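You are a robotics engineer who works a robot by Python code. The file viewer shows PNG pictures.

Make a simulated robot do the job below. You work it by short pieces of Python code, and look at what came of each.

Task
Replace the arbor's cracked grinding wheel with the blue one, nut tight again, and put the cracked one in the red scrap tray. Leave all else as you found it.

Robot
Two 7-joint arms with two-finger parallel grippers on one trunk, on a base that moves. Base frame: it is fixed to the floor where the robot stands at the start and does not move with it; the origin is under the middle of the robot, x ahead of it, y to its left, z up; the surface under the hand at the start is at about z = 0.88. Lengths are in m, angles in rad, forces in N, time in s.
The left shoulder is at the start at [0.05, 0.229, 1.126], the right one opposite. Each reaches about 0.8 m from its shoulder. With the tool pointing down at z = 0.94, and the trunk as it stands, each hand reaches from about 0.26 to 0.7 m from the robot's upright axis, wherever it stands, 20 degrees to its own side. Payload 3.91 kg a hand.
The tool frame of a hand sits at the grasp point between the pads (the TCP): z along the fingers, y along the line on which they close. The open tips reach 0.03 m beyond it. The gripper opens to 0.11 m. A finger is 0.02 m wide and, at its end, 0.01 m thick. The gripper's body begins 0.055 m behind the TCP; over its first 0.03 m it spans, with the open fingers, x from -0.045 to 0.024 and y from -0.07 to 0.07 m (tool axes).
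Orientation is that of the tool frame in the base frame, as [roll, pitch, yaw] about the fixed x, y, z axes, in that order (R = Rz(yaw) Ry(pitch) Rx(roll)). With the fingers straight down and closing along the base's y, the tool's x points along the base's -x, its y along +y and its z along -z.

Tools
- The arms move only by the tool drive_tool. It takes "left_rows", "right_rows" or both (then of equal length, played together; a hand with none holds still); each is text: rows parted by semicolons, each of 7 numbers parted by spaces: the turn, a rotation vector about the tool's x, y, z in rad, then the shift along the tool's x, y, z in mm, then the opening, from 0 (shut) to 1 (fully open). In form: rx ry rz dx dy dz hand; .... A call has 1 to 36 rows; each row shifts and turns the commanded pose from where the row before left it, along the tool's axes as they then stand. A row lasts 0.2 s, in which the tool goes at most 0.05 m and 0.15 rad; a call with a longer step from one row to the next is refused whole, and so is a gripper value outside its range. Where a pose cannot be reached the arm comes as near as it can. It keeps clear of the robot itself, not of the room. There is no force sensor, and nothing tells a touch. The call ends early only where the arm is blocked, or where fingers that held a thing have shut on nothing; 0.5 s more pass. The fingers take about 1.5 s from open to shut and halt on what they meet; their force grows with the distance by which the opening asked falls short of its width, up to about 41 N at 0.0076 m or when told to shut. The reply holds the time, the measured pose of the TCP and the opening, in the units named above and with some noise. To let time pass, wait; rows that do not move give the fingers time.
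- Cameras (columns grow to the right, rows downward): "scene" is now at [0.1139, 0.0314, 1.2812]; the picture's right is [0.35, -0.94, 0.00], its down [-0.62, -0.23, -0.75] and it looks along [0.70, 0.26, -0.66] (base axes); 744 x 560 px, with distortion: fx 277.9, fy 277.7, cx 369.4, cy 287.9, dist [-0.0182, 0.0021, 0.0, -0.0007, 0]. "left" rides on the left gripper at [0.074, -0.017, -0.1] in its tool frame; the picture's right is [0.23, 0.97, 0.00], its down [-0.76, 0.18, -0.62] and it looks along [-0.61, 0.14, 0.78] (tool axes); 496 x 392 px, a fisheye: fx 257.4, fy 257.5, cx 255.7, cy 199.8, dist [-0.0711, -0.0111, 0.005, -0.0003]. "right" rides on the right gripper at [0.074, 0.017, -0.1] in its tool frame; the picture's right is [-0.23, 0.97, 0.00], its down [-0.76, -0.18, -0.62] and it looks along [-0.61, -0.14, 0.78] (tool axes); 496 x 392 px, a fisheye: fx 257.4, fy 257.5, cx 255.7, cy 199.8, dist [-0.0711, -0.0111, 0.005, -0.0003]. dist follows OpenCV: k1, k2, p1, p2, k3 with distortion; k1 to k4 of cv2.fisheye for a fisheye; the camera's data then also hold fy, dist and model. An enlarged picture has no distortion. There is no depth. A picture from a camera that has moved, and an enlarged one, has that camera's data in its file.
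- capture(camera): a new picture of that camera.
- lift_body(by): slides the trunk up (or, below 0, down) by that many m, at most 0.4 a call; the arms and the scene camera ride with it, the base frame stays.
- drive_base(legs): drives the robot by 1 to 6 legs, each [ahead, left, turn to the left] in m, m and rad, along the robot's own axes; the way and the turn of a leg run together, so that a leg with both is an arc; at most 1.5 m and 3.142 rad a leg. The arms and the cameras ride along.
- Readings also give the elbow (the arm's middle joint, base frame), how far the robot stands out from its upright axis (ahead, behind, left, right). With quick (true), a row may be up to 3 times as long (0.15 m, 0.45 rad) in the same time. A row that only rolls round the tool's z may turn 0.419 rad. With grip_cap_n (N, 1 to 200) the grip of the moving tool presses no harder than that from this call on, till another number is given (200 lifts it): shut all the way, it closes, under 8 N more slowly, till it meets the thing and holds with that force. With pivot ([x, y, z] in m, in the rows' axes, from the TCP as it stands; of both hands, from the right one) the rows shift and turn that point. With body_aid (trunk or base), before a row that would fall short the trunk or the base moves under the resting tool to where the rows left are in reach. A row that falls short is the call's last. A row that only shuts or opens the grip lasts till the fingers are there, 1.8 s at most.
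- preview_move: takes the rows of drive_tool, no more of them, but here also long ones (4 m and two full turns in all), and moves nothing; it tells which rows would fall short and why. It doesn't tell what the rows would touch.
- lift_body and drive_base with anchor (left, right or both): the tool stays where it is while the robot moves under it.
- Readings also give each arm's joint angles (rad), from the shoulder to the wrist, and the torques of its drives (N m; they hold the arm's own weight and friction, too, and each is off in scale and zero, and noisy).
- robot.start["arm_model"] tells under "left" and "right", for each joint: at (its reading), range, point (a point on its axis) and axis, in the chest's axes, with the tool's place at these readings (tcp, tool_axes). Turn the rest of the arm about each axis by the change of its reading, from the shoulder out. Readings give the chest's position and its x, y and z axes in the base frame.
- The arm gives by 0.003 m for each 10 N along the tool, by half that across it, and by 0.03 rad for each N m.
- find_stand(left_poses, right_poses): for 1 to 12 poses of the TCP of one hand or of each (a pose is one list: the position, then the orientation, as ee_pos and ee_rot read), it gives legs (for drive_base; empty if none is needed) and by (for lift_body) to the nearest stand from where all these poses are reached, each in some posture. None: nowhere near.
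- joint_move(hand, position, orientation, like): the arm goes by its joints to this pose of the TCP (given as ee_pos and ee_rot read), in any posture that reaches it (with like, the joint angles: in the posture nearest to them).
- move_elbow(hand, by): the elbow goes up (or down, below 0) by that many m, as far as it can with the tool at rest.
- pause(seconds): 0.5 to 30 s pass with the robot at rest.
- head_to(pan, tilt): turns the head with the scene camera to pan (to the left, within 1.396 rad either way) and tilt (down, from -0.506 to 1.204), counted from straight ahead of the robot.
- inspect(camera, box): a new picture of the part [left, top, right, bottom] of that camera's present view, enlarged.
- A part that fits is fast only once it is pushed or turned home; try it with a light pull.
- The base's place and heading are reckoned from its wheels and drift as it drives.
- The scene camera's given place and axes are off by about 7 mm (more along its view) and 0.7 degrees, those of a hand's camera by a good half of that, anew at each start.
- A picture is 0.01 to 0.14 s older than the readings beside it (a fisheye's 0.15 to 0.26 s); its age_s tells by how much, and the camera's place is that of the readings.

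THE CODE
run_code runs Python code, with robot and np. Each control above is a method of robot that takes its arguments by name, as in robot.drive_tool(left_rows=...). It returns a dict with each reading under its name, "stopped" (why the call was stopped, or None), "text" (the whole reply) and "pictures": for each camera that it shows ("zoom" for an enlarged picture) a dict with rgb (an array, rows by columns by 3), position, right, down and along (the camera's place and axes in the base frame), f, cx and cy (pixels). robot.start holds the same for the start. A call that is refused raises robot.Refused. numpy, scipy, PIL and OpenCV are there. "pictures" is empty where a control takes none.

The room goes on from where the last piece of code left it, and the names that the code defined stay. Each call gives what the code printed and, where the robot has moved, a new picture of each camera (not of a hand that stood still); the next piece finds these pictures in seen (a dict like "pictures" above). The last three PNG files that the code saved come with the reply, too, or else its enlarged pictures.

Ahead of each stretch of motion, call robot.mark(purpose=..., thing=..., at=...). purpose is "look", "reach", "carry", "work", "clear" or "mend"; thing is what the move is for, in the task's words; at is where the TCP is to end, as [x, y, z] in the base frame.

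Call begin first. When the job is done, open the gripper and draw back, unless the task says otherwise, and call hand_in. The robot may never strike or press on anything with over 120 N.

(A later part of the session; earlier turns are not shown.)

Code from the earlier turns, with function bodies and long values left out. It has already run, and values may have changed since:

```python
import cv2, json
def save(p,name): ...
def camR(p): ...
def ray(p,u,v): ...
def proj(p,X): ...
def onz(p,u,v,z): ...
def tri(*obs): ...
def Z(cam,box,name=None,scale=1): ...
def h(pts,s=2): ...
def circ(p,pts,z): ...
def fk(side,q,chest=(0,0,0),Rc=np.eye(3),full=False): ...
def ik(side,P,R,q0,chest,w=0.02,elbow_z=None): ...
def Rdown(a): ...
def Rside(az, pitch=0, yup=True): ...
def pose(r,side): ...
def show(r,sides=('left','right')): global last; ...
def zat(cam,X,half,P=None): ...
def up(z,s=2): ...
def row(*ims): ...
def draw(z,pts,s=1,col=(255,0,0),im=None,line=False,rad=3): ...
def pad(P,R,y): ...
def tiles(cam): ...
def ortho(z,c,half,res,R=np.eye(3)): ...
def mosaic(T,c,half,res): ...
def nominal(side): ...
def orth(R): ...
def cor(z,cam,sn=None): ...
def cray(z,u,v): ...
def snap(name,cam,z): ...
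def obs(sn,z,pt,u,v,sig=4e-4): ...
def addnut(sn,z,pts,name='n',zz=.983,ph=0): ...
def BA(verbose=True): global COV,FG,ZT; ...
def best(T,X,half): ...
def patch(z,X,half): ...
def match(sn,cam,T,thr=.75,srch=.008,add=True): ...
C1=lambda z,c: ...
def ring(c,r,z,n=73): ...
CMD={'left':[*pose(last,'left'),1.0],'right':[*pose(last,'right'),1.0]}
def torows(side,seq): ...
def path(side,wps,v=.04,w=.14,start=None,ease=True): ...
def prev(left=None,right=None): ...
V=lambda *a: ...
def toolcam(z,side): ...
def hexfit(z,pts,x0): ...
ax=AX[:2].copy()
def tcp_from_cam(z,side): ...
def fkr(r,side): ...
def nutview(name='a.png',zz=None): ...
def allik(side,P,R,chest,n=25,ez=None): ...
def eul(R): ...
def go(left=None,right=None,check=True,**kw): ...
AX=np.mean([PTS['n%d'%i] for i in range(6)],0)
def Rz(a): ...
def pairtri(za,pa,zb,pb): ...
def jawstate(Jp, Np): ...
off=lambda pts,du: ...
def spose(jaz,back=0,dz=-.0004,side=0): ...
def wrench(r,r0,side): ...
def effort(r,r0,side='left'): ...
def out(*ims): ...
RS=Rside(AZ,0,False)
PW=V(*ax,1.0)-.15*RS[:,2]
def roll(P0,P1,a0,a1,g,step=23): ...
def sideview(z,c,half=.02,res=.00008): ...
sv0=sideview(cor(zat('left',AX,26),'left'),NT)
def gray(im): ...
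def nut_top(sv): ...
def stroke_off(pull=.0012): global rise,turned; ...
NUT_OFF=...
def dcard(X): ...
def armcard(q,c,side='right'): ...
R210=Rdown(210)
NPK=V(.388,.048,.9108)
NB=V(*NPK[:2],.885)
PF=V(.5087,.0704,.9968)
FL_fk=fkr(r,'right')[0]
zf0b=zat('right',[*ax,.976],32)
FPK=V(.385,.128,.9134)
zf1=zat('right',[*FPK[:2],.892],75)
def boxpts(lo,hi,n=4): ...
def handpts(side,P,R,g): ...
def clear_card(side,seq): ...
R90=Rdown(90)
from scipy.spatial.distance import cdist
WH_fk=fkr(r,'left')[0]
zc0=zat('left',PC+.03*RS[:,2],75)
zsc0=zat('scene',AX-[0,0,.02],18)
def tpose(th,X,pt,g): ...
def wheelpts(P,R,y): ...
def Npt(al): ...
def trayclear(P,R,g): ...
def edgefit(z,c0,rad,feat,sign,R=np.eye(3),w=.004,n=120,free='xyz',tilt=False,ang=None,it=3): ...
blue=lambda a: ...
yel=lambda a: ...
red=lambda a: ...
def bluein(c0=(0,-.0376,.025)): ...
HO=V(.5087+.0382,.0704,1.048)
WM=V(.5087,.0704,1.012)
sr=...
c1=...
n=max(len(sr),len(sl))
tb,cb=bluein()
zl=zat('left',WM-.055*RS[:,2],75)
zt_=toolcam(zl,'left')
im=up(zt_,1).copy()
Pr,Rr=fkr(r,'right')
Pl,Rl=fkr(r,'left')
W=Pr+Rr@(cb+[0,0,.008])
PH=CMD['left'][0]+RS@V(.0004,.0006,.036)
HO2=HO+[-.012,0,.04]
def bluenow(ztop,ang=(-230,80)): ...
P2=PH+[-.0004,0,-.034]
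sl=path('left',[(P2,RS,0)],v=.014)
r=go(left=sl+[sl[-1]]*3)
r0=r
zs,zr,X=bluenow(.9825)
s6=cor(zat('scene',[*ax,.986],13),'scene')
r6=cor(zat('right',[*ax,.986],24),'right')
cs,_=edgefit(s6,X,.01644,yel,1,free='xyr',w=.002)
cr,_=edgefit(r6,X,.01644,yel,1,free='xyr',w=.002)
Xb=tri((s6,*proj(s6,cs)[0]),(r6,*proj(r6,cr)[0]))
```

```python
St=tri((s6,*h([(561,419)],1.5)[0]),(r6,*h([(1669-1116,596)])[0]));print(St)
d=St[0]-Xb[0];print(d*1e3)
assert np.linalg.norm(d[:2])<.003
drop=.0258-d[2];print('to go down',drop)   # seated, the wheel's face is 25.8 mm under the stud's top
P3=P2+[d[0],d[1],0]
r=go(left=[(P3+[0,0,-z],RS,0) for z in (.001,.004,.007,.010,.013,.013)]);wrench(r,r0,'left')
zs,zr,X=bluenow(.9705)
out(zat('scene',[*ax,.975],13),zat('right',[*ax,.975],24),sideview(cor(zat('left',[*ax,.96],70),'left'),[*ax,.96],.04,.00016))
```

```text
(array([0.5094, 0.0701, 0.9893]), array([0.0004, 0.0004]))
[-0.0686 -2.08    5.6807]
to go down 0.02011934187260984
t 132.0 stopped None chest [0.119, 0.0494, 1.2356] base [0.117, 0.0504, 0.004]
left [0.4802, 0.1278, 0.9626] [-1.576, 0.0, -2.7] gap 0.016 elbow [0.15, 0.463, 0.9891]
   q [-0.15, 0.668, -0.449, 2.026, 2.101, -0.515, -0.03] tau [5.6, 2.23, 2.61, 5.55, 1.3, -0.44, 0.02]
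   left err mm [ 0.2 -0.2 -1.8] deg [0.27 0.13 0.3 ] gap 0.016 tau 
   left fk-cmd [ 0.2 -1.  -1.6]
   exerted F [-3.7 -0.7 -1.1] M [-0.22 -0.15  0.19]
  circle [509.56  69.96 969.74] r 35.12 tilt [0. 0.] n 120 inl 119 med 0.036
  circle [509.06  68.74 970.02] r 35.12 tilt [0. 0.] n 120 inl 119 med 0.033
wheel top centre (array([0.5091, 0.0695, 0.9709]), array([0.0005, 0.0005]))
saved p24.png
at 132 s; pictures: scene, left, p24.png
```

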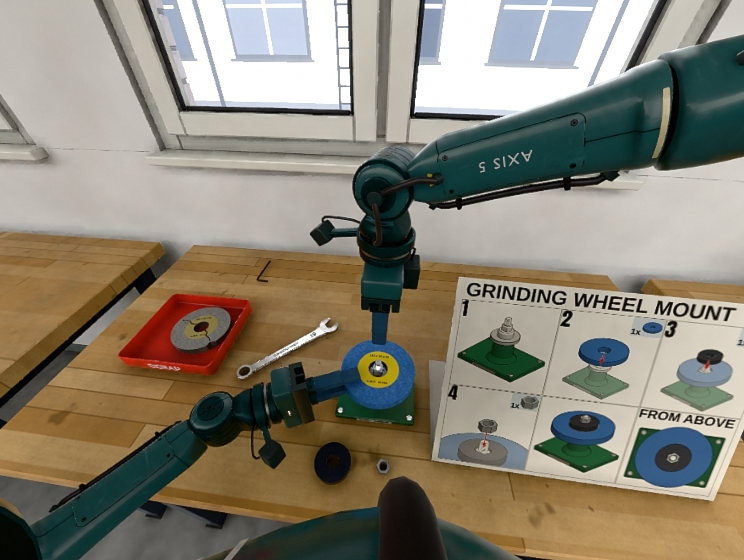

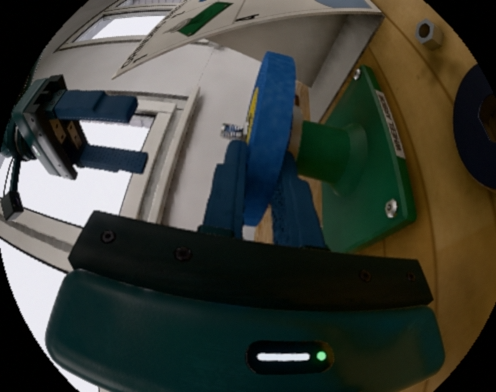

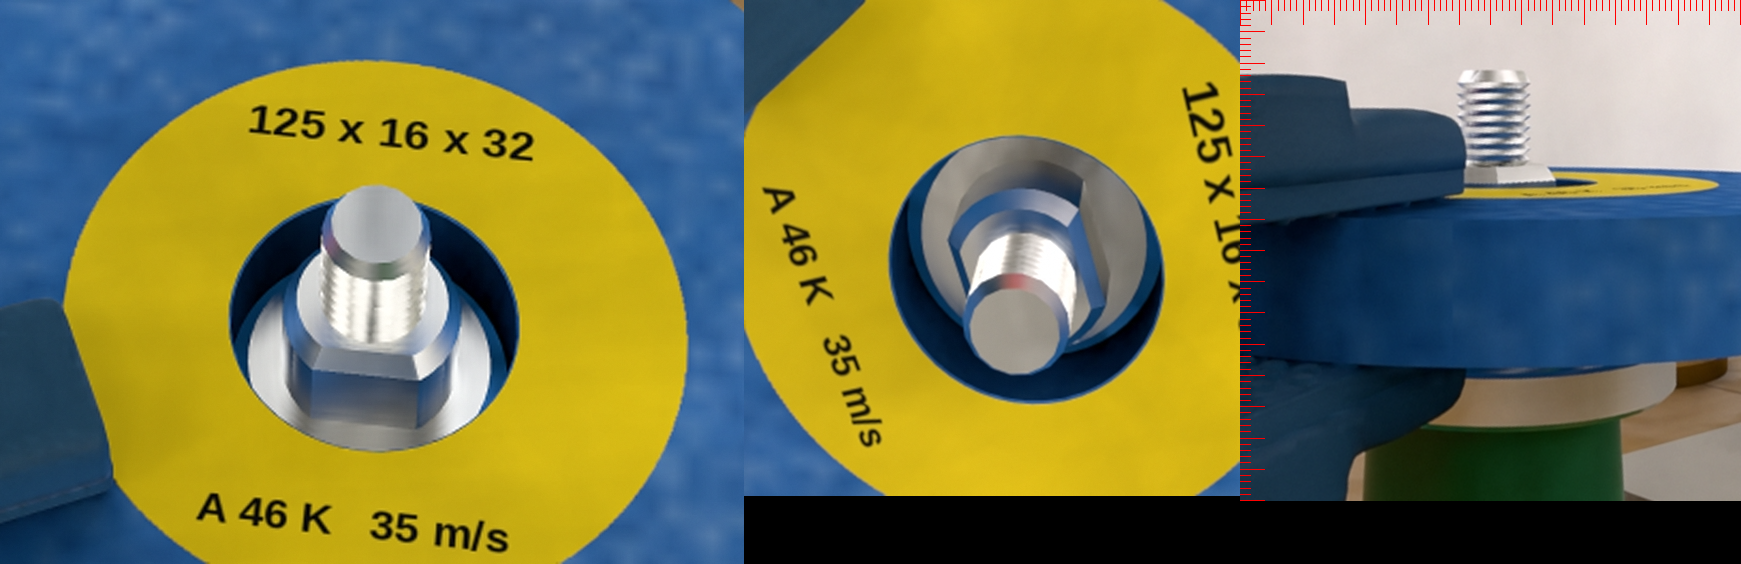

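```python
robot.mark(purpose='work',thing='blue wheel',at=(P3+[0,0,-.021]).tolist())
r0=last
r=go(left=[(P3+[0,0,-z],RS,0) for z in (.016,.019,.0215,.0235,.0235,.0235)]);wrench(r,r0,'left')
zs,zr,X=bluenow(.9645)
print(fkr(r,'left')[0],WH_fk)
a=cor(zsc0,'scene');b=cor(zat('scene',AX-[0,0,.02],18),'scene')
out(ortho(a,[*ax,.972],.03,.00012)[0],ortho(b,[*ax,.972],.03,.00012)[0],sideview(cor(zc0,'left'),[*ax,.965],.04,.00016),sideview(cor(zat('left',[*ax,.96],70),'left'),[*ax,.965],.04,.00016))
```

```text
t 133.3 stopped None chest [0.1187, 0.0494, 1.2357] base [0.117, 0.0504, 0.004]
left [0.4798, 0.1268, 0.9558] [-1.567, 0.002, -2.701] gap 0.016 elbow [0.1432, 0.4529, 0.9822]
   q [-0.164, 0.639, -0.435, 1.997, 2.115, -0.545, -0.072] tau [2.98, 2.75, 0.73, 3.74, 0.38, -0.75, -0.03]
   left err mm [-0.2 -1.2  1.9] deg [-0.15 -0.2   0.24] gap 0.016 tau 
   left fk-cmd [-0.1 -1.1  1.3]
   exerted F [-2.4 -2.1 -4.4] M [0.75 0.29 0.17]
  circle [509.12  70.06 963.25] r 35.12 tilt [0. 0.] n 120 inl 119 med 0.035
  circle [508.77  68.75 961.63] r 35.12 tilt [0. 0.] n 120 inl 119 med 0.029
wheel top centre (array([0.509 , 0.0698, 0.9637]), array([0.0003, 0.0003]))
[0.4798 0.1269 0.9552] [0.4836 0.1281 0.9563]
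saved p25.png
at 133 s; pictures: scene, left
```

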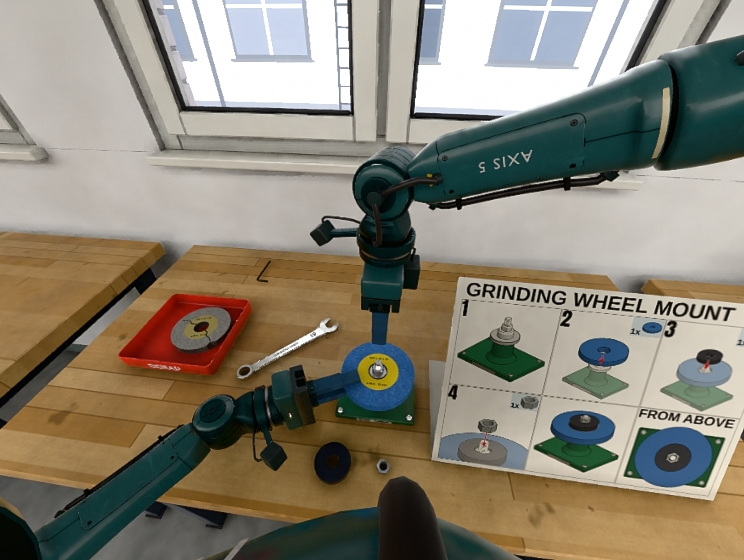

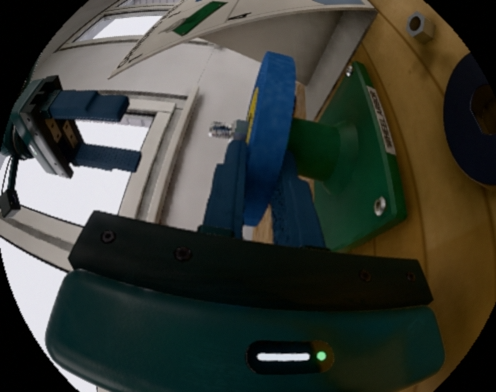

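View /workdir/runs/start0/p25.png

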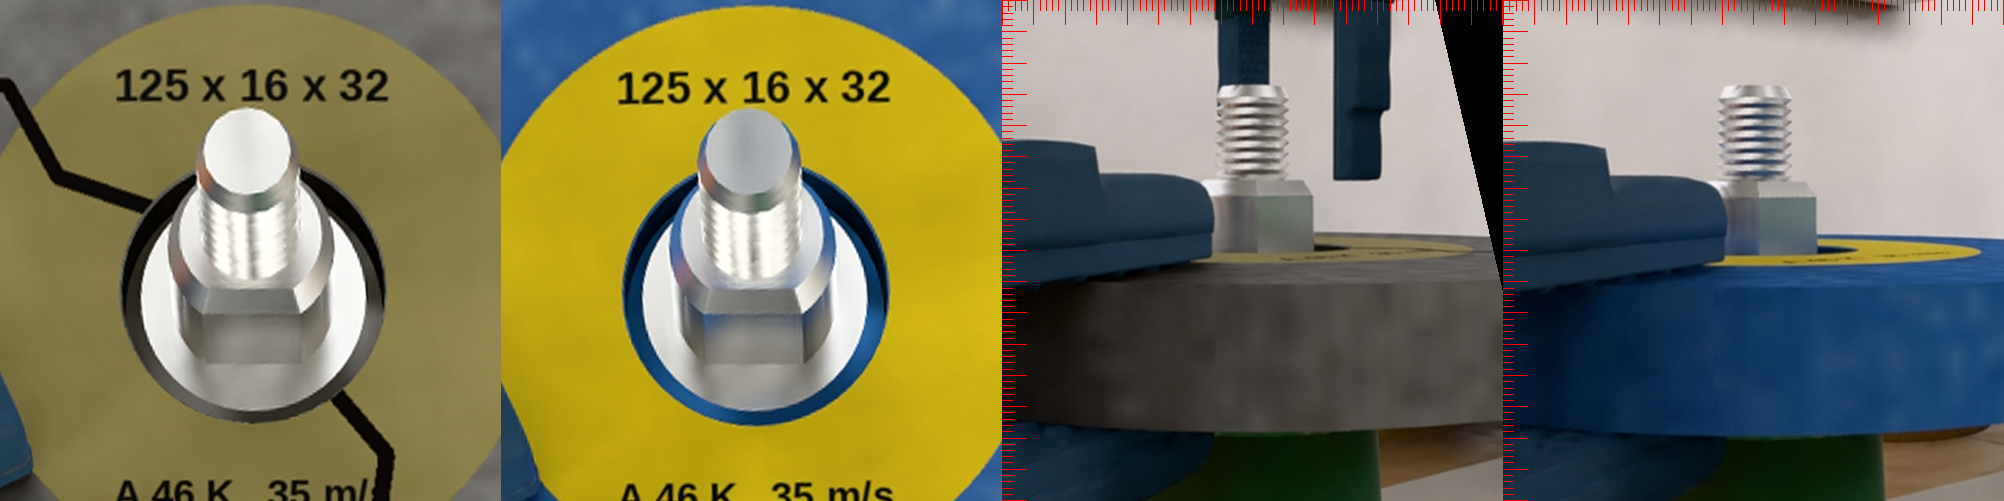

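```python
P4=P3+[0,0,-.021]
robot.mark(purpose='clear',thing='blue wheel',at=PW.tolist())
r=go(left=[(P4,RS,.15),(P4,RS,.33)],quiet=True)
sl=path('left',[(P4-.04*RS[:,2],RS,.33),(PW,RS,.33)],v=.03)
sr=path('right',[(V(.46,.075,1.09),Rdown(160),.62),(V(.395,.11,1.04),Rdown(206),.66),(FPK+[0,0,.05],R210,.66),(FPK+[0,0,.012],R210,.66)],v=.04)+[(FPK+[0,0,.003],R210,.66),(FPK+[0,0,-.0005],R210,.64)]
print([float(round(cdist(handpts('right',*a),handpts('left',*sl[min(i,len(sl)-1)])).min(),3)) for i,a in enumerate(sr)],clear_card('right',sr))
assert min(cdist(handpts('right',*a),handpts('left',*sl[min(i,len(sl)-1)])).min() for i,a in enumerate(sr))>.025 and clear_card('right',sr)>.025
robot.mark(purpose='reach',thing='flange',at=FPK.tolist())
r=go(left=sl,right=sr+[sr[-1]]*3)
zf2=toolcam(zat('right',[*FPK[:2],.892],75),'right')
redness=lambda a:(a[...,0]-a[...,2])
c_ref,rf=edgefit(toolcam(zf1,'right'),[0,0,.0208],.0288,redness,1,free='xyr',w=.003)
c_now,_=edgefit(zf2,[0,0,.0208],rf,redness,1,free='xyz',w=.003)
out(draw(zf2,ring([0,0],.0288,.0203),line=True))
```

```text
t 134.6 stopped None chest [0.1187, 0.0491, 1.2356] base [0.117, 0.0504, 0.004]
   left err mm [-0.2 -1.2 -1.3] deg [-0.23 -0.17 -0.16] gap 0.0359 tau [4.63, 3.02, 2.77, 3.88, 0.85, -0.14, -0.03]
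   left fk-cmd [-0.7 -1.9 -1. ]
[0.077, 0.095, 0.108, 0.11, 0.105, 0.093, 0.083, 0.073, 0.065, 0.058, 0.053, 0.045, 0.044, 0.052, 0.065, 0.056, 0.035, 0.035, 0.034, 0.035, 0.034] 0.059
t 139.5 stopped None chest [0.1183, 0.0481, 1.2366] base [0.117, 0.0504, 0.004]
left [0.4454, 0.2062, 0.9995] [-1.566, 0.001, -2.708] gap 0.0359 elbow [0.0928, 0.5005, 1.0316]
   q [-0.443, 0.803, -0.086, 2.155, 2.306, -0.679, -0.098] tau [3.25, 4.95, 3.18, 3.59, 0.91, -0.11, 0.04]
right [0.3833, 0.1274, 0.9127] [-3.137, -0.001, -2.619] gap 0.0703 elbow [0.4723, -0.1126, 1.256]
   q [1.674, -0.159, -2.089, 1.852, -1.618, 1.033, -1.665] tau [10.78, 0.14, 5.18, -0.15, -0.05, -0.02, 0.0]
   left err mm [ 0.1 -0.2 -0.5] deg [-0.23 -0.17 -0.16] gap 0.0359 tau 
   right err mm [-1.7 -0.6 -0.2] deg [-0.26 -0.08 -0.06] gap 0.0703 tau 
   left fk-cmd [-0.3 -2.1  0.4]
   right fk-cmd [-2.4 -1.1 -0.3]
  circle [ 0.8  -0.16 20.8 ] r 28.55 tilt [0. 0.] n 120 inl 111 med 0.053
  circle [ 0.06  0.04 19.92] r 28.55 tilt [0. 0.] n 120 inl 115 med 0.053
saved p26.png
at 140 s; pictures: scene, right, left, p26.png
```

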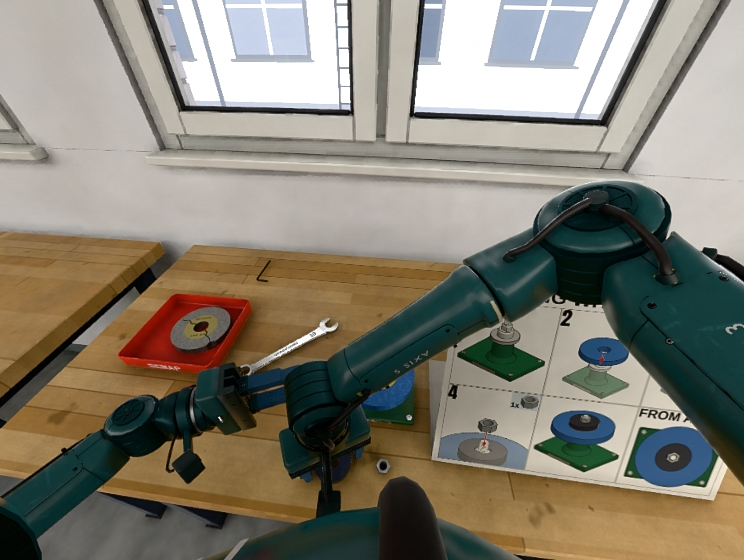

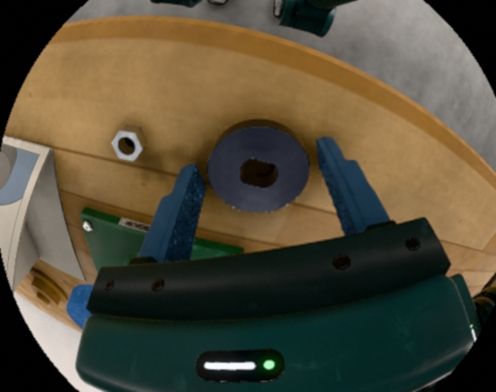

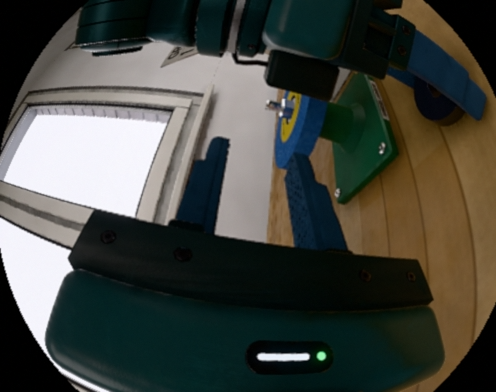

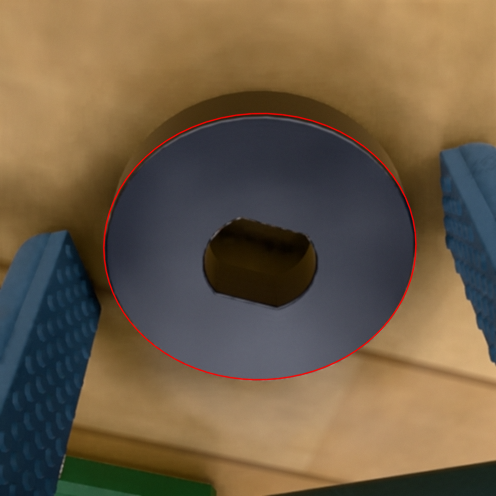

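```python
r=go(right=[(CMD['right'][0],R210,0)],quiet=True);assert .055<r['right_finger_gap']<.059
robot.mark(purpose='carry',thing='flange',at=PF.tolist())
PF3=V(.5095,.0702,1.0125)
sr=path('right',[(FPK+[0,0,.055],R210,0),(V(.41,.108,1.028),R210,0),(V(.485,.076,1.042),R210,0),(PF3+[0,0,.024],R210,0)],v=.035)
r=go(right=sr+[(PF3+[0,0,z],R210,0) for z in (.017,.009,.002,0,0,0,0)]);r0=r
zf3=zat('right',PF3-[0,0,.02],32)
def toolortho(z,side,zz,half=.016,res=.00005): return ortho(toolcam(z,side),[0,0,zz],half,res,np.diag([1.,-1,-1]))[0]
def cross(im):
    im=im.copy();n=im.shape[0]//2;cv2.line(im,(n,0),(n,2*n),(255,0,0),1);cv2.line(im,(0,n),(2*n,n),(255,0,0),1);return im
out(cross(toolortho(zf0b,'right',.0205)),cross(toolortho(zf3,'right',.020)),cross(sideview(cor(zat('left',AX-[0,0,.003],50),'left'),[*ax,.976],.04,.000125)))
```

```text
t 140.6 stopped None chest [0.1183, 0.0481, 1.2366] base [0.117, 0.0504, 0.004]
   right err mm [-1.7 -0.7 -0.1] deg [-0.26 -0.08 -0.06] gap 0.057 tau [10.37, 0.27, 5.01, -0.15, -0.17, -0.17, 0.07]
   right fk-cmd [-1.9 -0.4  0.6]
t 143.7 stopped None chest [0.1184, 0.0481, 1.2369] base [0.117, 0.0504, 0.004]
right [0.5081, 0.0694, 1.0122] [-3.137, -0.001, -2.619] gap 0.057 elbow [0.4719, -0.2095, 1.3026]
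   q [1.813, 0.157, -1.937, 1.742, -1.377, 1.218, -2.157] tau [13.9, 0.89, 6.08, -1.79, 0.0, -0.03, 0.0]
   right err mm [-1.4 -0.8 -0.3] deg [-0.26 -0.08 -0.06] gap 0.057 tau 
   right fk-cmd [-1.6 -0.2  0.6]
saved p27.png
at 144 s; pictures: scene, right, p27.png
```

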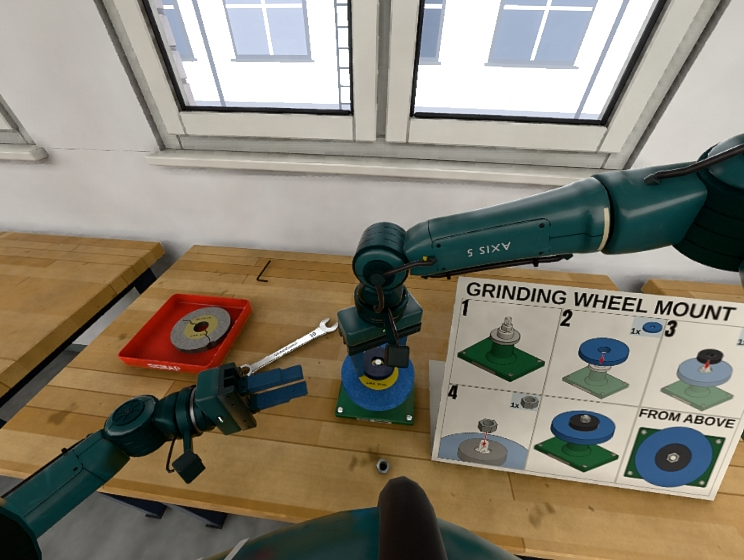

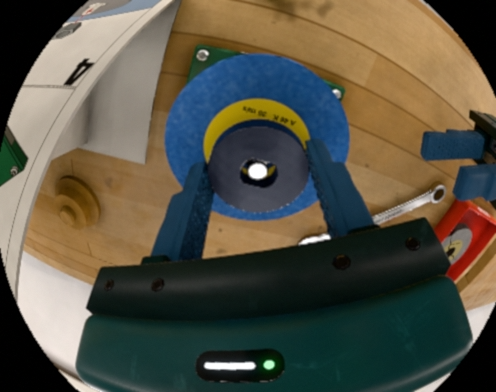

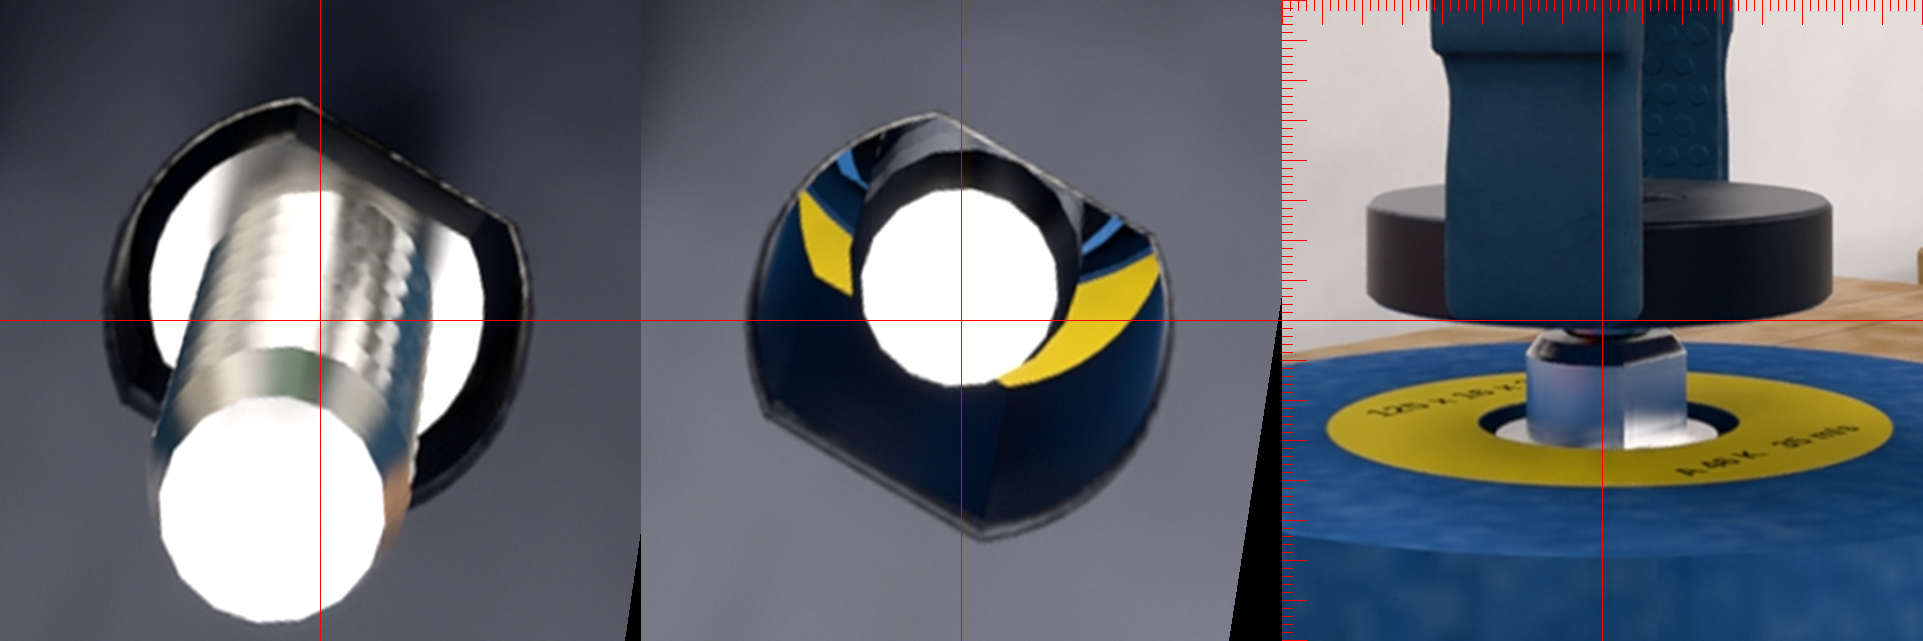

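```python
PF4=PF3+R210@V(.0008,-.00035,0)
r=go(right=[(PF4-[0,0,z],R210,0) for z in (.001,.004,.007,.010,.013,.016,.018,.018,.018)]);wrench(r,r0,'right');print(fkr(r,'right')[0],FL_fk)
zf4=zat('right',[*ax,.976],32)
out(cross(toolortho(zf0b,'right',.0205)),cross(toolortho(zf4,'right',.020)),cross(sideview(cor(zat('left',AX-[0,0,.008],50),'left'),[*ax,.976],.04,.000125)))
```

```text
t 145.6 stopped None chest [0.1181, 0.048, 1.2369] base [0.117, 0.0504, 0.004]
right [0.5076, 0.0703, 0.9962] [-3.137, -0.003, -2.619] gap 0.057 elbow [0.4748, -0.2062, 1.2943]
   q [1.784, 0.15, -1.96, 1.737, -1.407, 1.196, -2.149] tau [12.16, -0.28, 4.88, -1.29, -0.21, -0.42, 0.09]
   right err mm [-1.4  0.8  1.7] deg [-0.31  0.02 -0.06] gap 0.057 tau 
   right fk-cmd [-1.8 -0.6  2. ]
   exerted F [-1.3  1.9 -6.3] M [-0.   -0.53 -0.09]
[0.5072 0.0689 0.9965] [0.5091 0.0694 0.9966]
saved p28.png
at 146 s; pictures: scene, right, p28.png
```

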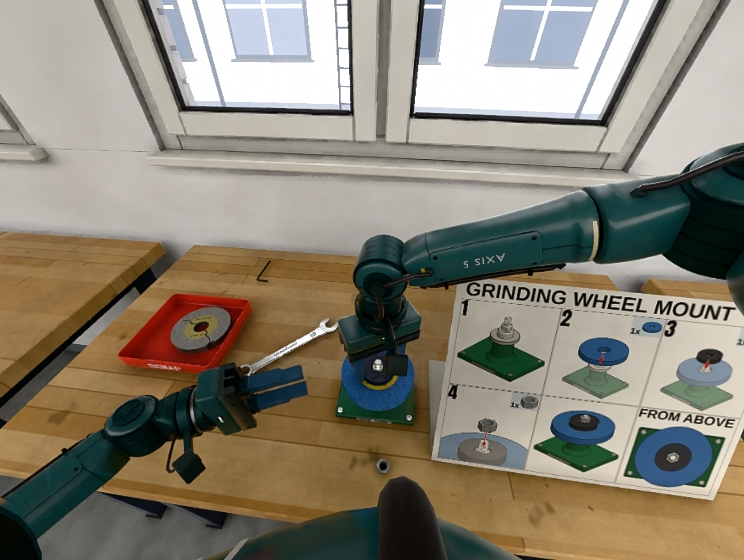

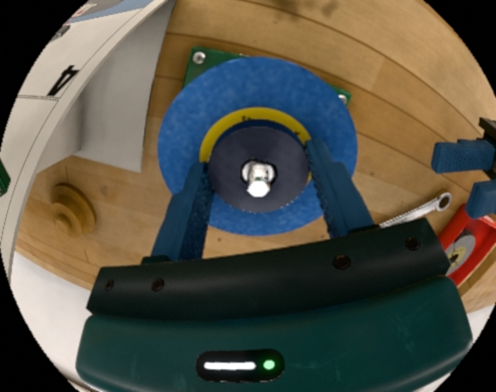

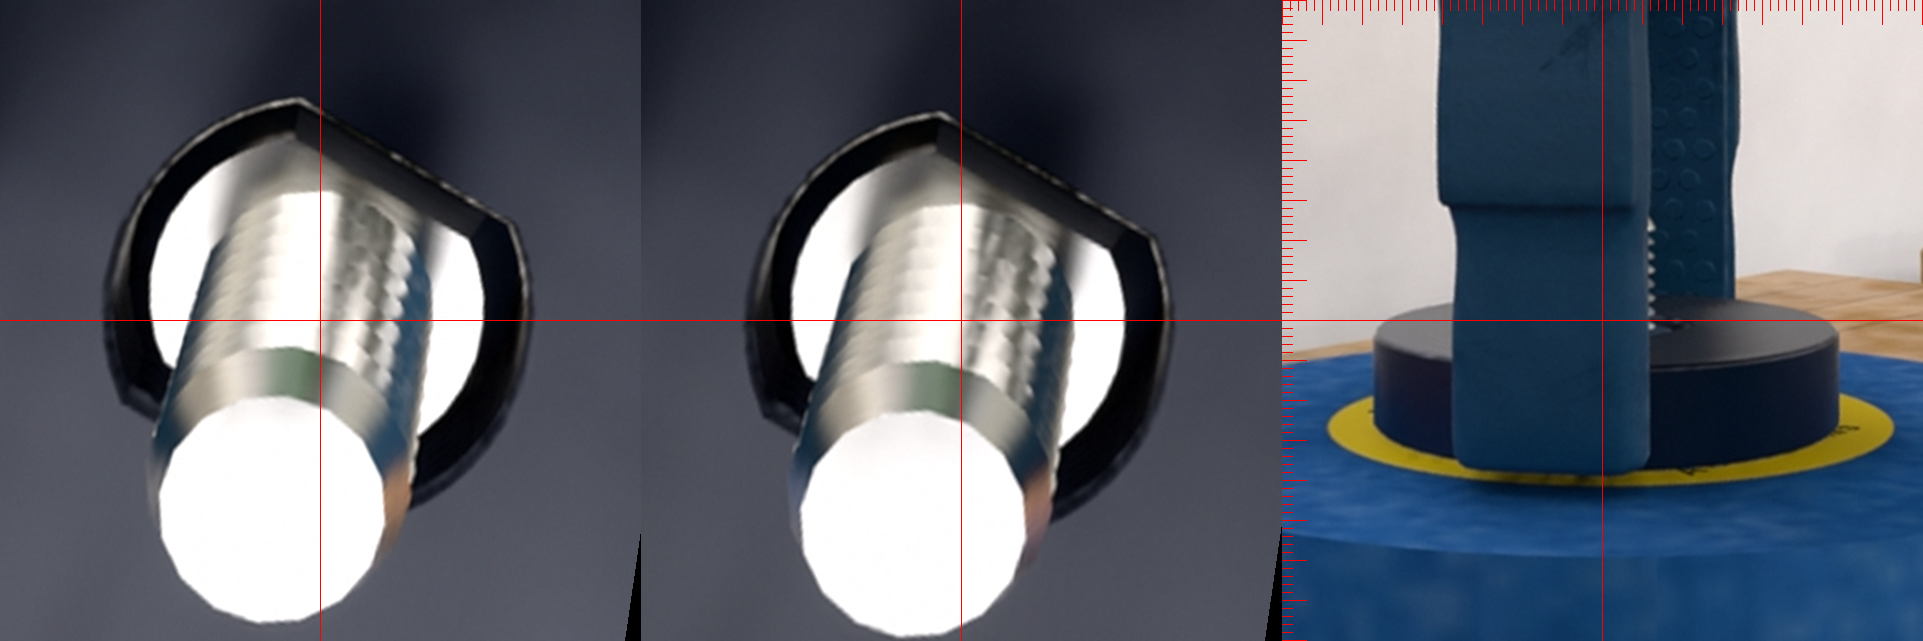

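```python
PF5=PF4-[0,0,.016]
robot.mark(purpose='clear',thing='flange',at=(PF5+[0,0,.04]).tolist())
r=go(right=[(PF5,R210,.52),(PF5,R210,.64)],quiet=True)
NP2=V(NPK[0]+.0013,NPK[1]+.0005,.9118)
robot.mark(purpose='reach',thing='nut',at=NP2.tolist())
sr=path('right',[(PF5+[-.002,0,.026],R210,.64),(V(.47,.063,1.035),R210,.58),(V(.41,.052,1.02),R210,.42),(NP2+[0,0,.05],R210,.3),(NP2+[0,0,.013],R210,.28)],v=.04)
r=go(right=sr+[(NP2+[0,0,z],R210,.27) for z in (.003,0,0,0,0)])
zn2=zat('right',NB,45)
out(cross(toolortho(zn2,'right',.021)),cross(toolortho(NUT_OFF['z'],'right',.020)),zat('scene',AX-[0,0,.015],22))
```

```text
t 146.3 stopped None chest [0.1182, 0.0481, 1.2368] base [0.117, 0.0504, 0.004]
   right err mm [-1.5  1.1 -0.5] deg [-0.31  0.02 -0.06] gap 0.0704 tau [13.28, 0.62, 5.44, -0.97, -0.04, -0.05, 0.02]
   right fk-cmd [-1.6 -0.6 -0.1]
t 148.8 stopped None chest [0.1183, 0.0481, 1.2361] base [0.117, 0.0504, 0.004]
right [0.3885, 0.0507, 0.9095] [-3.138, 0.002, -2.609] gap 0.0287 elbow [0.4793, -0.1844, 1.2614]
   q [1.686, 0.08, -2.145, 2.072, -1.754, 1.028, -1.66] tau [11.0, 0.42, 4.74, 0.55, -0.01, -0.05, -0.02]
   right err mm [-0.8  2.2 -2.3] deg [-0.12 -0.2   0.52] gap 0.0287 tau 
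   right fk-cmd [-1.1  0.5 -0.4]
saved p29.png
at 149 s; pictures: scene, right
```

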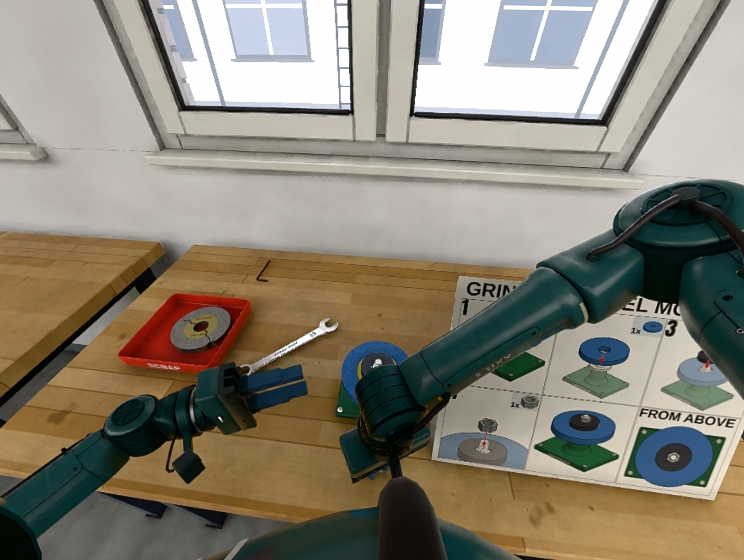

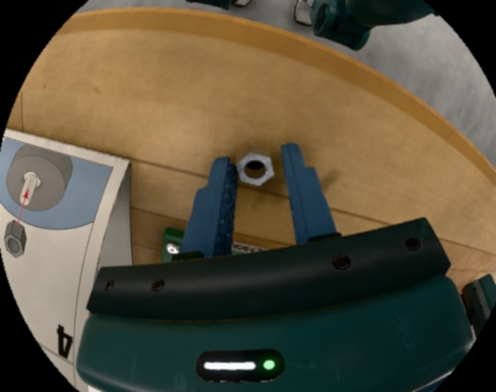

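View /workdir/runs/start0/p29.png

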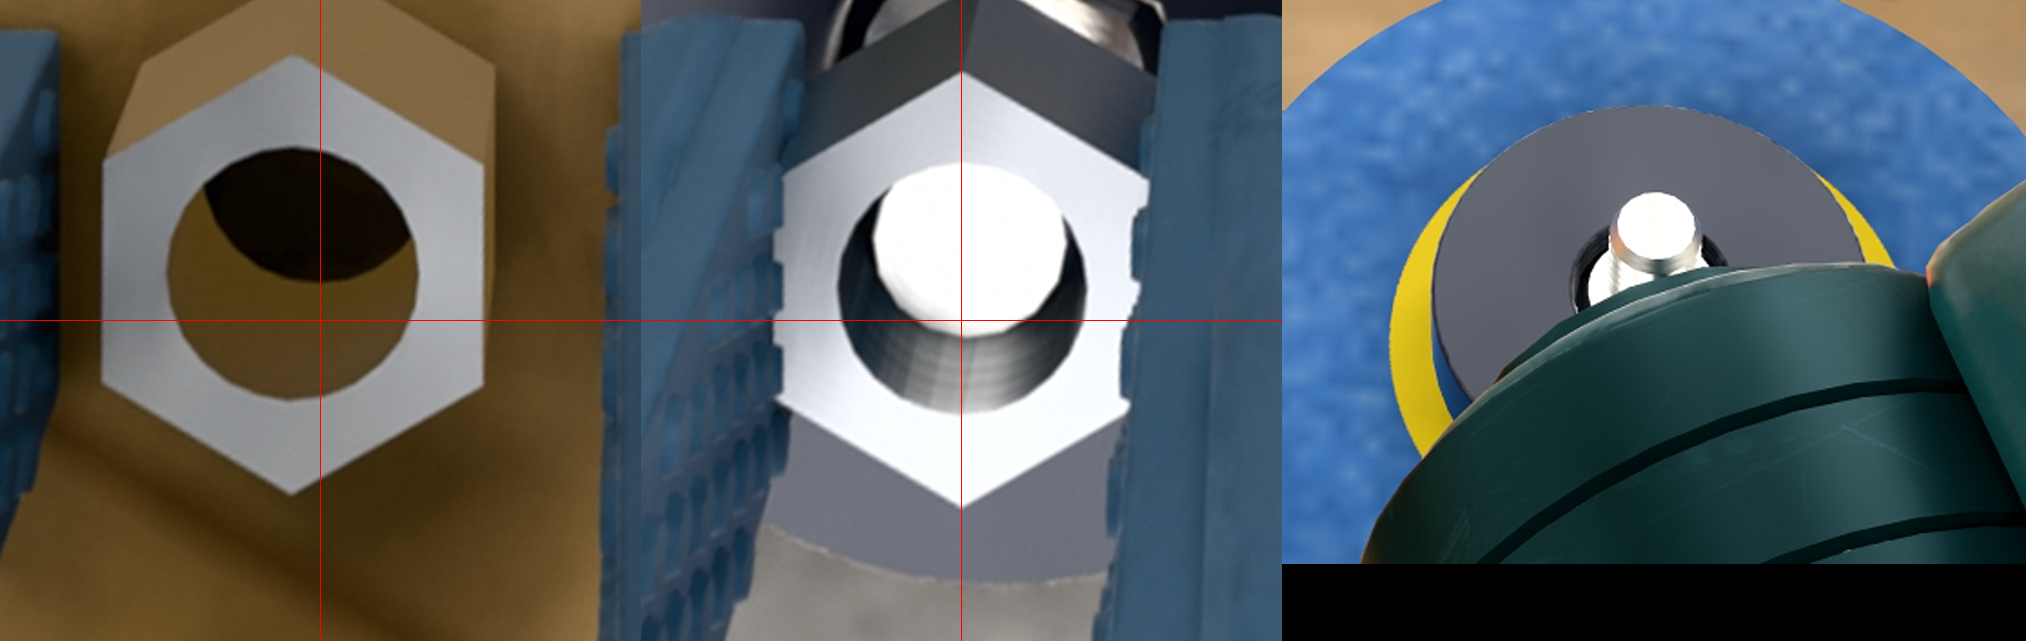

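```python
NP3=NP2+R210@V(.0023,-.00135,0)
r=go(right=[(NP3,R210,.25),(NP3,R210,.25),(NP3,R210,0)],quiet=True);assert .017<r['right_finger_gap']<.0195
PN1=V(PF4[0]-.0002,PF4[1],1.0245)
robot.mark(purpose='carry',thing='nut',at=[*PN1[:2],1.015])
sr=path('right',[(NP3+[0,0,.05],R210,0),(V(.415,.052,1.025),R210,0),(V(.485,.066,1.041),R210,0),(PN1+[0,0,.008],R210,0)],v=.04)
r=go(right=sr+[(PN1+[0,0,z],R210,0) for z in (.002,0,0,0,0)]);r0=r
zn3=zat('right',PN1-[0,0,.025],42);zs3=cor(zat('scene',[*ax,.993],13),'scene');zl3=cor(zat('left',[*ax,.99],28),'left')
out(cross(toolortho(zn3,'right',.021,.02,.0000625)),cross(sideview(zl3,[*ax,.99],.02,.0000625)),zs3)
```

```text
t 149.8 stopped None chest [0.1183, 0.0481, 1.2361] base [0.117, 0.0504, 0.004]
   right err mm [ 0.2  0.5 -1.1] deg [-0.12 -0.2   0.4 ] gap 0.018 tau [10.44, -0.09, 4.7, 0.38, -0.03, -0.06, 0.01]
   right fk-cmd [-0.1 -0.3 -0.3]
t 152.3 stopped None chest [0.1183, 0.0481, 1.237] base [0.117, 0.0504, 0.004]
right [0.5081, 0.0709, 1.0228] [-3.138, 0.002, -2.611] gap 0.0181 elbow [0.4675, -0.2101, 1.3132]
   q [1.84, 0.161, -1.93, 1.751, -1.354, 1.225, -2.164] tau [12.52, 0.22, 5.48, -1.57, 0.0, -0.03, -0.02]
   right err mm [-0.7  1.4 -1.7] deg [-0.12 -0.2   0.4 ] gap 0.0181 tau 
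   right fk-cmd [-1.6  0.2 -0.4]
saved p30.png
at 152 s; pictures: scene, right
```

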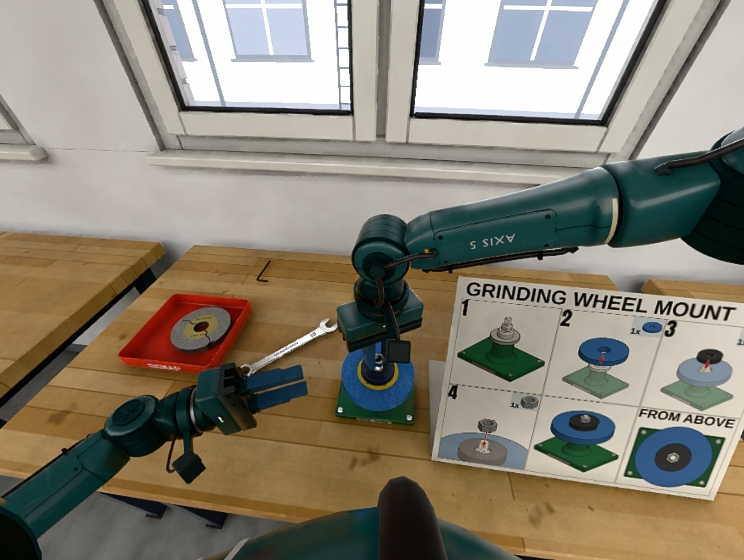

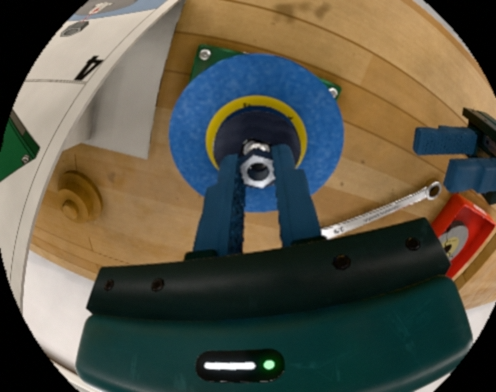

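View /workdir/runs/start0/p30.png

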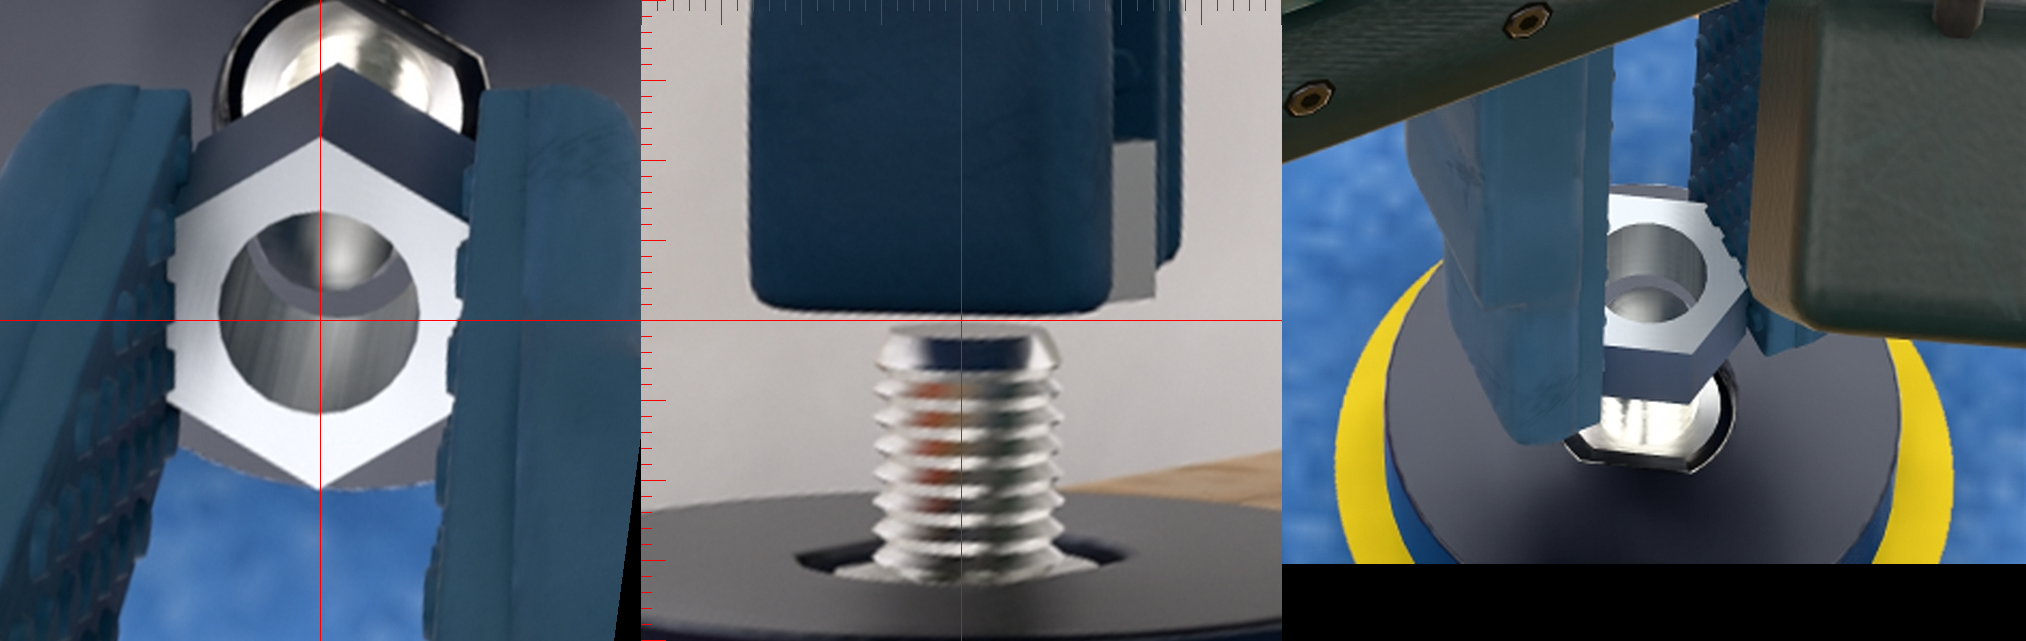

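```python
t=toolcam(zat('right',[*ax,.965],66),'right')
c,_=edgefit(t,[0,0,.059],.03512,yel,-1,ang=(-85,85))
t2=toolcam(zat('right',[*ax,.965],100),'right')
c2,_=edgefit(t2,c,.0625,blue,-1,ang=(70,290),free='xy')
out(draw(t,ring(c,.03512,c[2]),line=True),cross(toolortho(zn3,'right',c[2]-.0258,.02,.0000625)))
```

```text
circle [-0.58 -1.12 59.63] r 35.12 tilt [0. 0.] n 120 inl 120 med 0.013
  circle [-0.16 -0.87 59.63] r 62.5 tilt [0. 0.] n 89 inl 59 med 0.127
saved p31.png
at 152 s; pictures: p31.png
```

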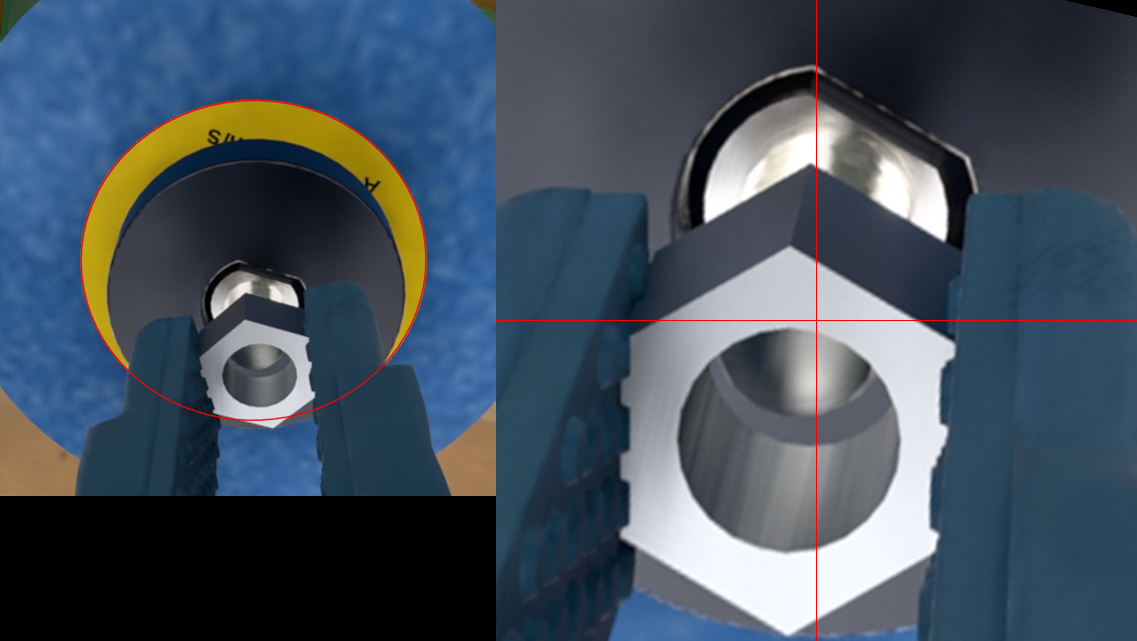

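```python
PN2=PN1+R210@V(-.00115,-.00105,0)
def axis_in_hand(z0):
    t=toolcam(zat('right',[*ax,.965],70),'right');return edgefit(t,[0,0,z0],.03512,yel,-1,ang=(-80,80))[0]
r=go(right=[(PN2-[0,0,z],R210,0) for z in (.0005,.002,.004,.0065,.0065)],quiet=True);x=wrench(r,r0,'right')
assert fkr(r,'right')[0][2]-CMD['right'][0][2]<.0015
r=go(right=[(PN2-[0,0,z],R210,0) for z in (.009,.0112,.0112,.0112)],quiet=True);x=wrench(r,r0,'right')
c=axis_in_hand(.05);print('nut rise',(c[2]-.031-.012)*1e3)
out(cross(toolortho(zat('right',AX+[0,0,.005],42),'right',.021,.02,.0000625)),cross(sideview(cor(zat('left',[*ax,.99],28),'left'),[*ax,.99],.02,.0000625)))
```

```text
t 153.4 stopped None chest [0.1183, 0.0482, 1.237] base [0.117, 0.0504, 0.004]
   right err mm [ 0.5  0.8 -2.6] deg [-0.12 -0.2   0.4 ] gap 0.0181 tau [12.54, 0.32, 5.31, -1.98, -0.2, -0.01, -0.02]
   right fk-cmd [-1.6 -0.1 -0.6]
   exerted F [ 1.3  0.6 -0.6] M [-0.15  0.04 -0.  ]
t 154.3 stopped None chest [0.1178, 0.048, 1.237] base [0.1169, 0.0504, 0.004]
   right err mm [-1.   2.   1.3] deg [-0.18 -0.1   0.4 ] gap 0.0181 tau [12.31, 0.86, 4.96, -2.28, -0.46, -0.17, -0.01]
   right fk-cmd [-1.6 -0.4  0.9]
   exerted F [ 2.1 -0.5 -1.9] M [ 0.2  -0.1  -0.01]
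  circle [ 0.4  -0.18 50.71] r 35.12 tilt [0. 0.] n 120 inl 120 med 0.005
nut rise 7.708193397677078
saved p32.png
at 154 s; pictures: scene, right, p32.png
```

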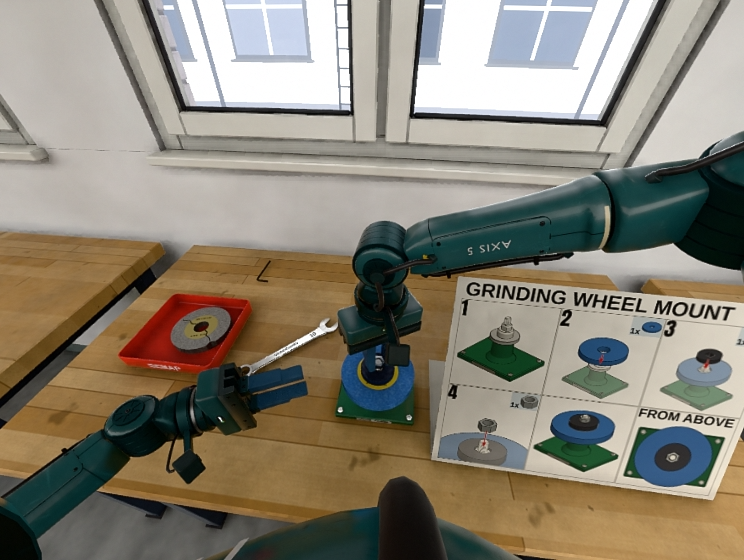

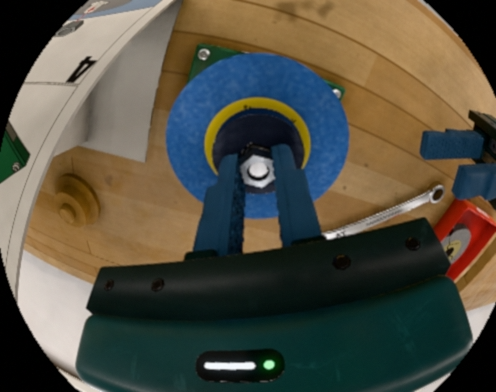

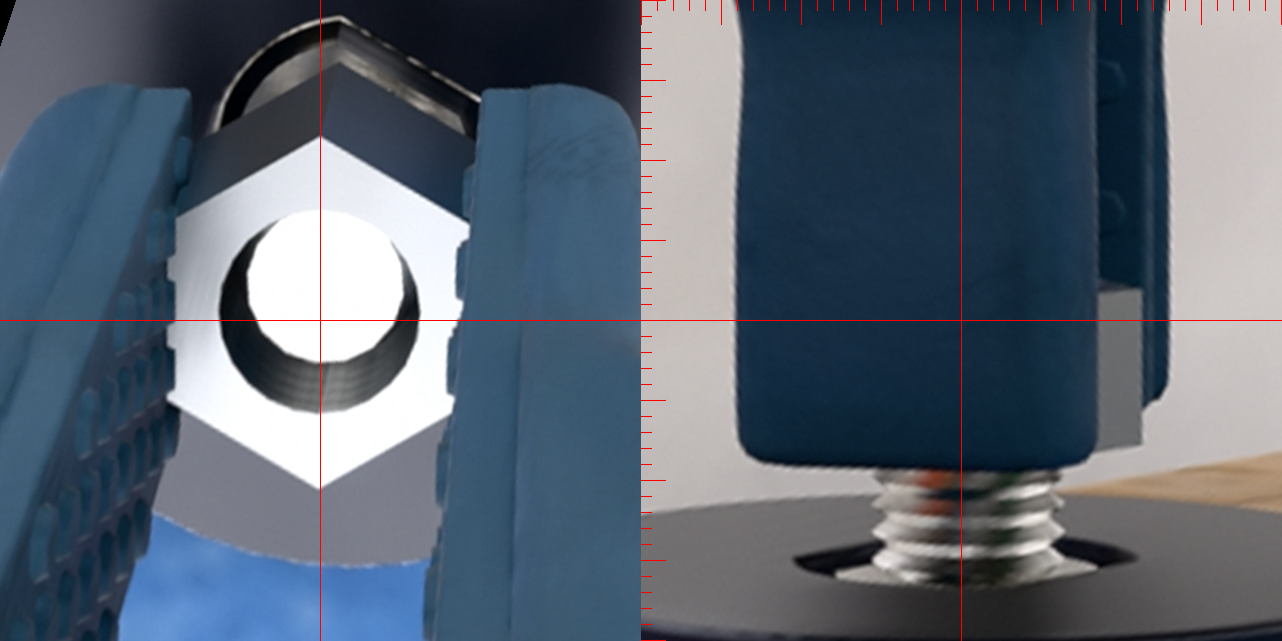

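```python
robot.mark(purpose='work',thing='nut',at=[*PN2[:2],1.007])
Pa=CMD['right'][0].copy();r0=last
r=go(right=roll(Pa,Pa-[0,0,.0011],210,-30,0));wrench(r,r0,'right');on=240
SW=[cross(sideview(cor(zat('left',[*ax,.986],28),'left'),[*ax,.986],.02,.00008))]
out(sv0,SW[-1],zat('scene',[*ax,.986],16))
```

```text
t 157.1 stopped None chest [0.1185, 0.0501, 1.2354] base [0.117, 0.0504, 0.004]
right [0.5094, 0.0694, 1.0127] [-3.139, 0.003, -0.527] gap 0.0181 elbow [0.4293, -0.145, 1.4025]
   q [2.182, -0.075, -2.344, 1.745, -0.876, 0.801, 1.801] tau [11.88, 2.25, 1.71, -3.92, -0.39, 0.18, 0.03]
   right err mm [-0.9  0.2  0.5] deg [ 0.21  0.07 -0.2 ] gap 0.0181 tau 
   right fk-cmd [-1.4  2.1  0.1]
   exerted F [10.2 -2.9 -4. ] M [ 0.22  2.06 -0.03]
saved p33.png
at 157 s; pictures: scene, right, p33.png
```

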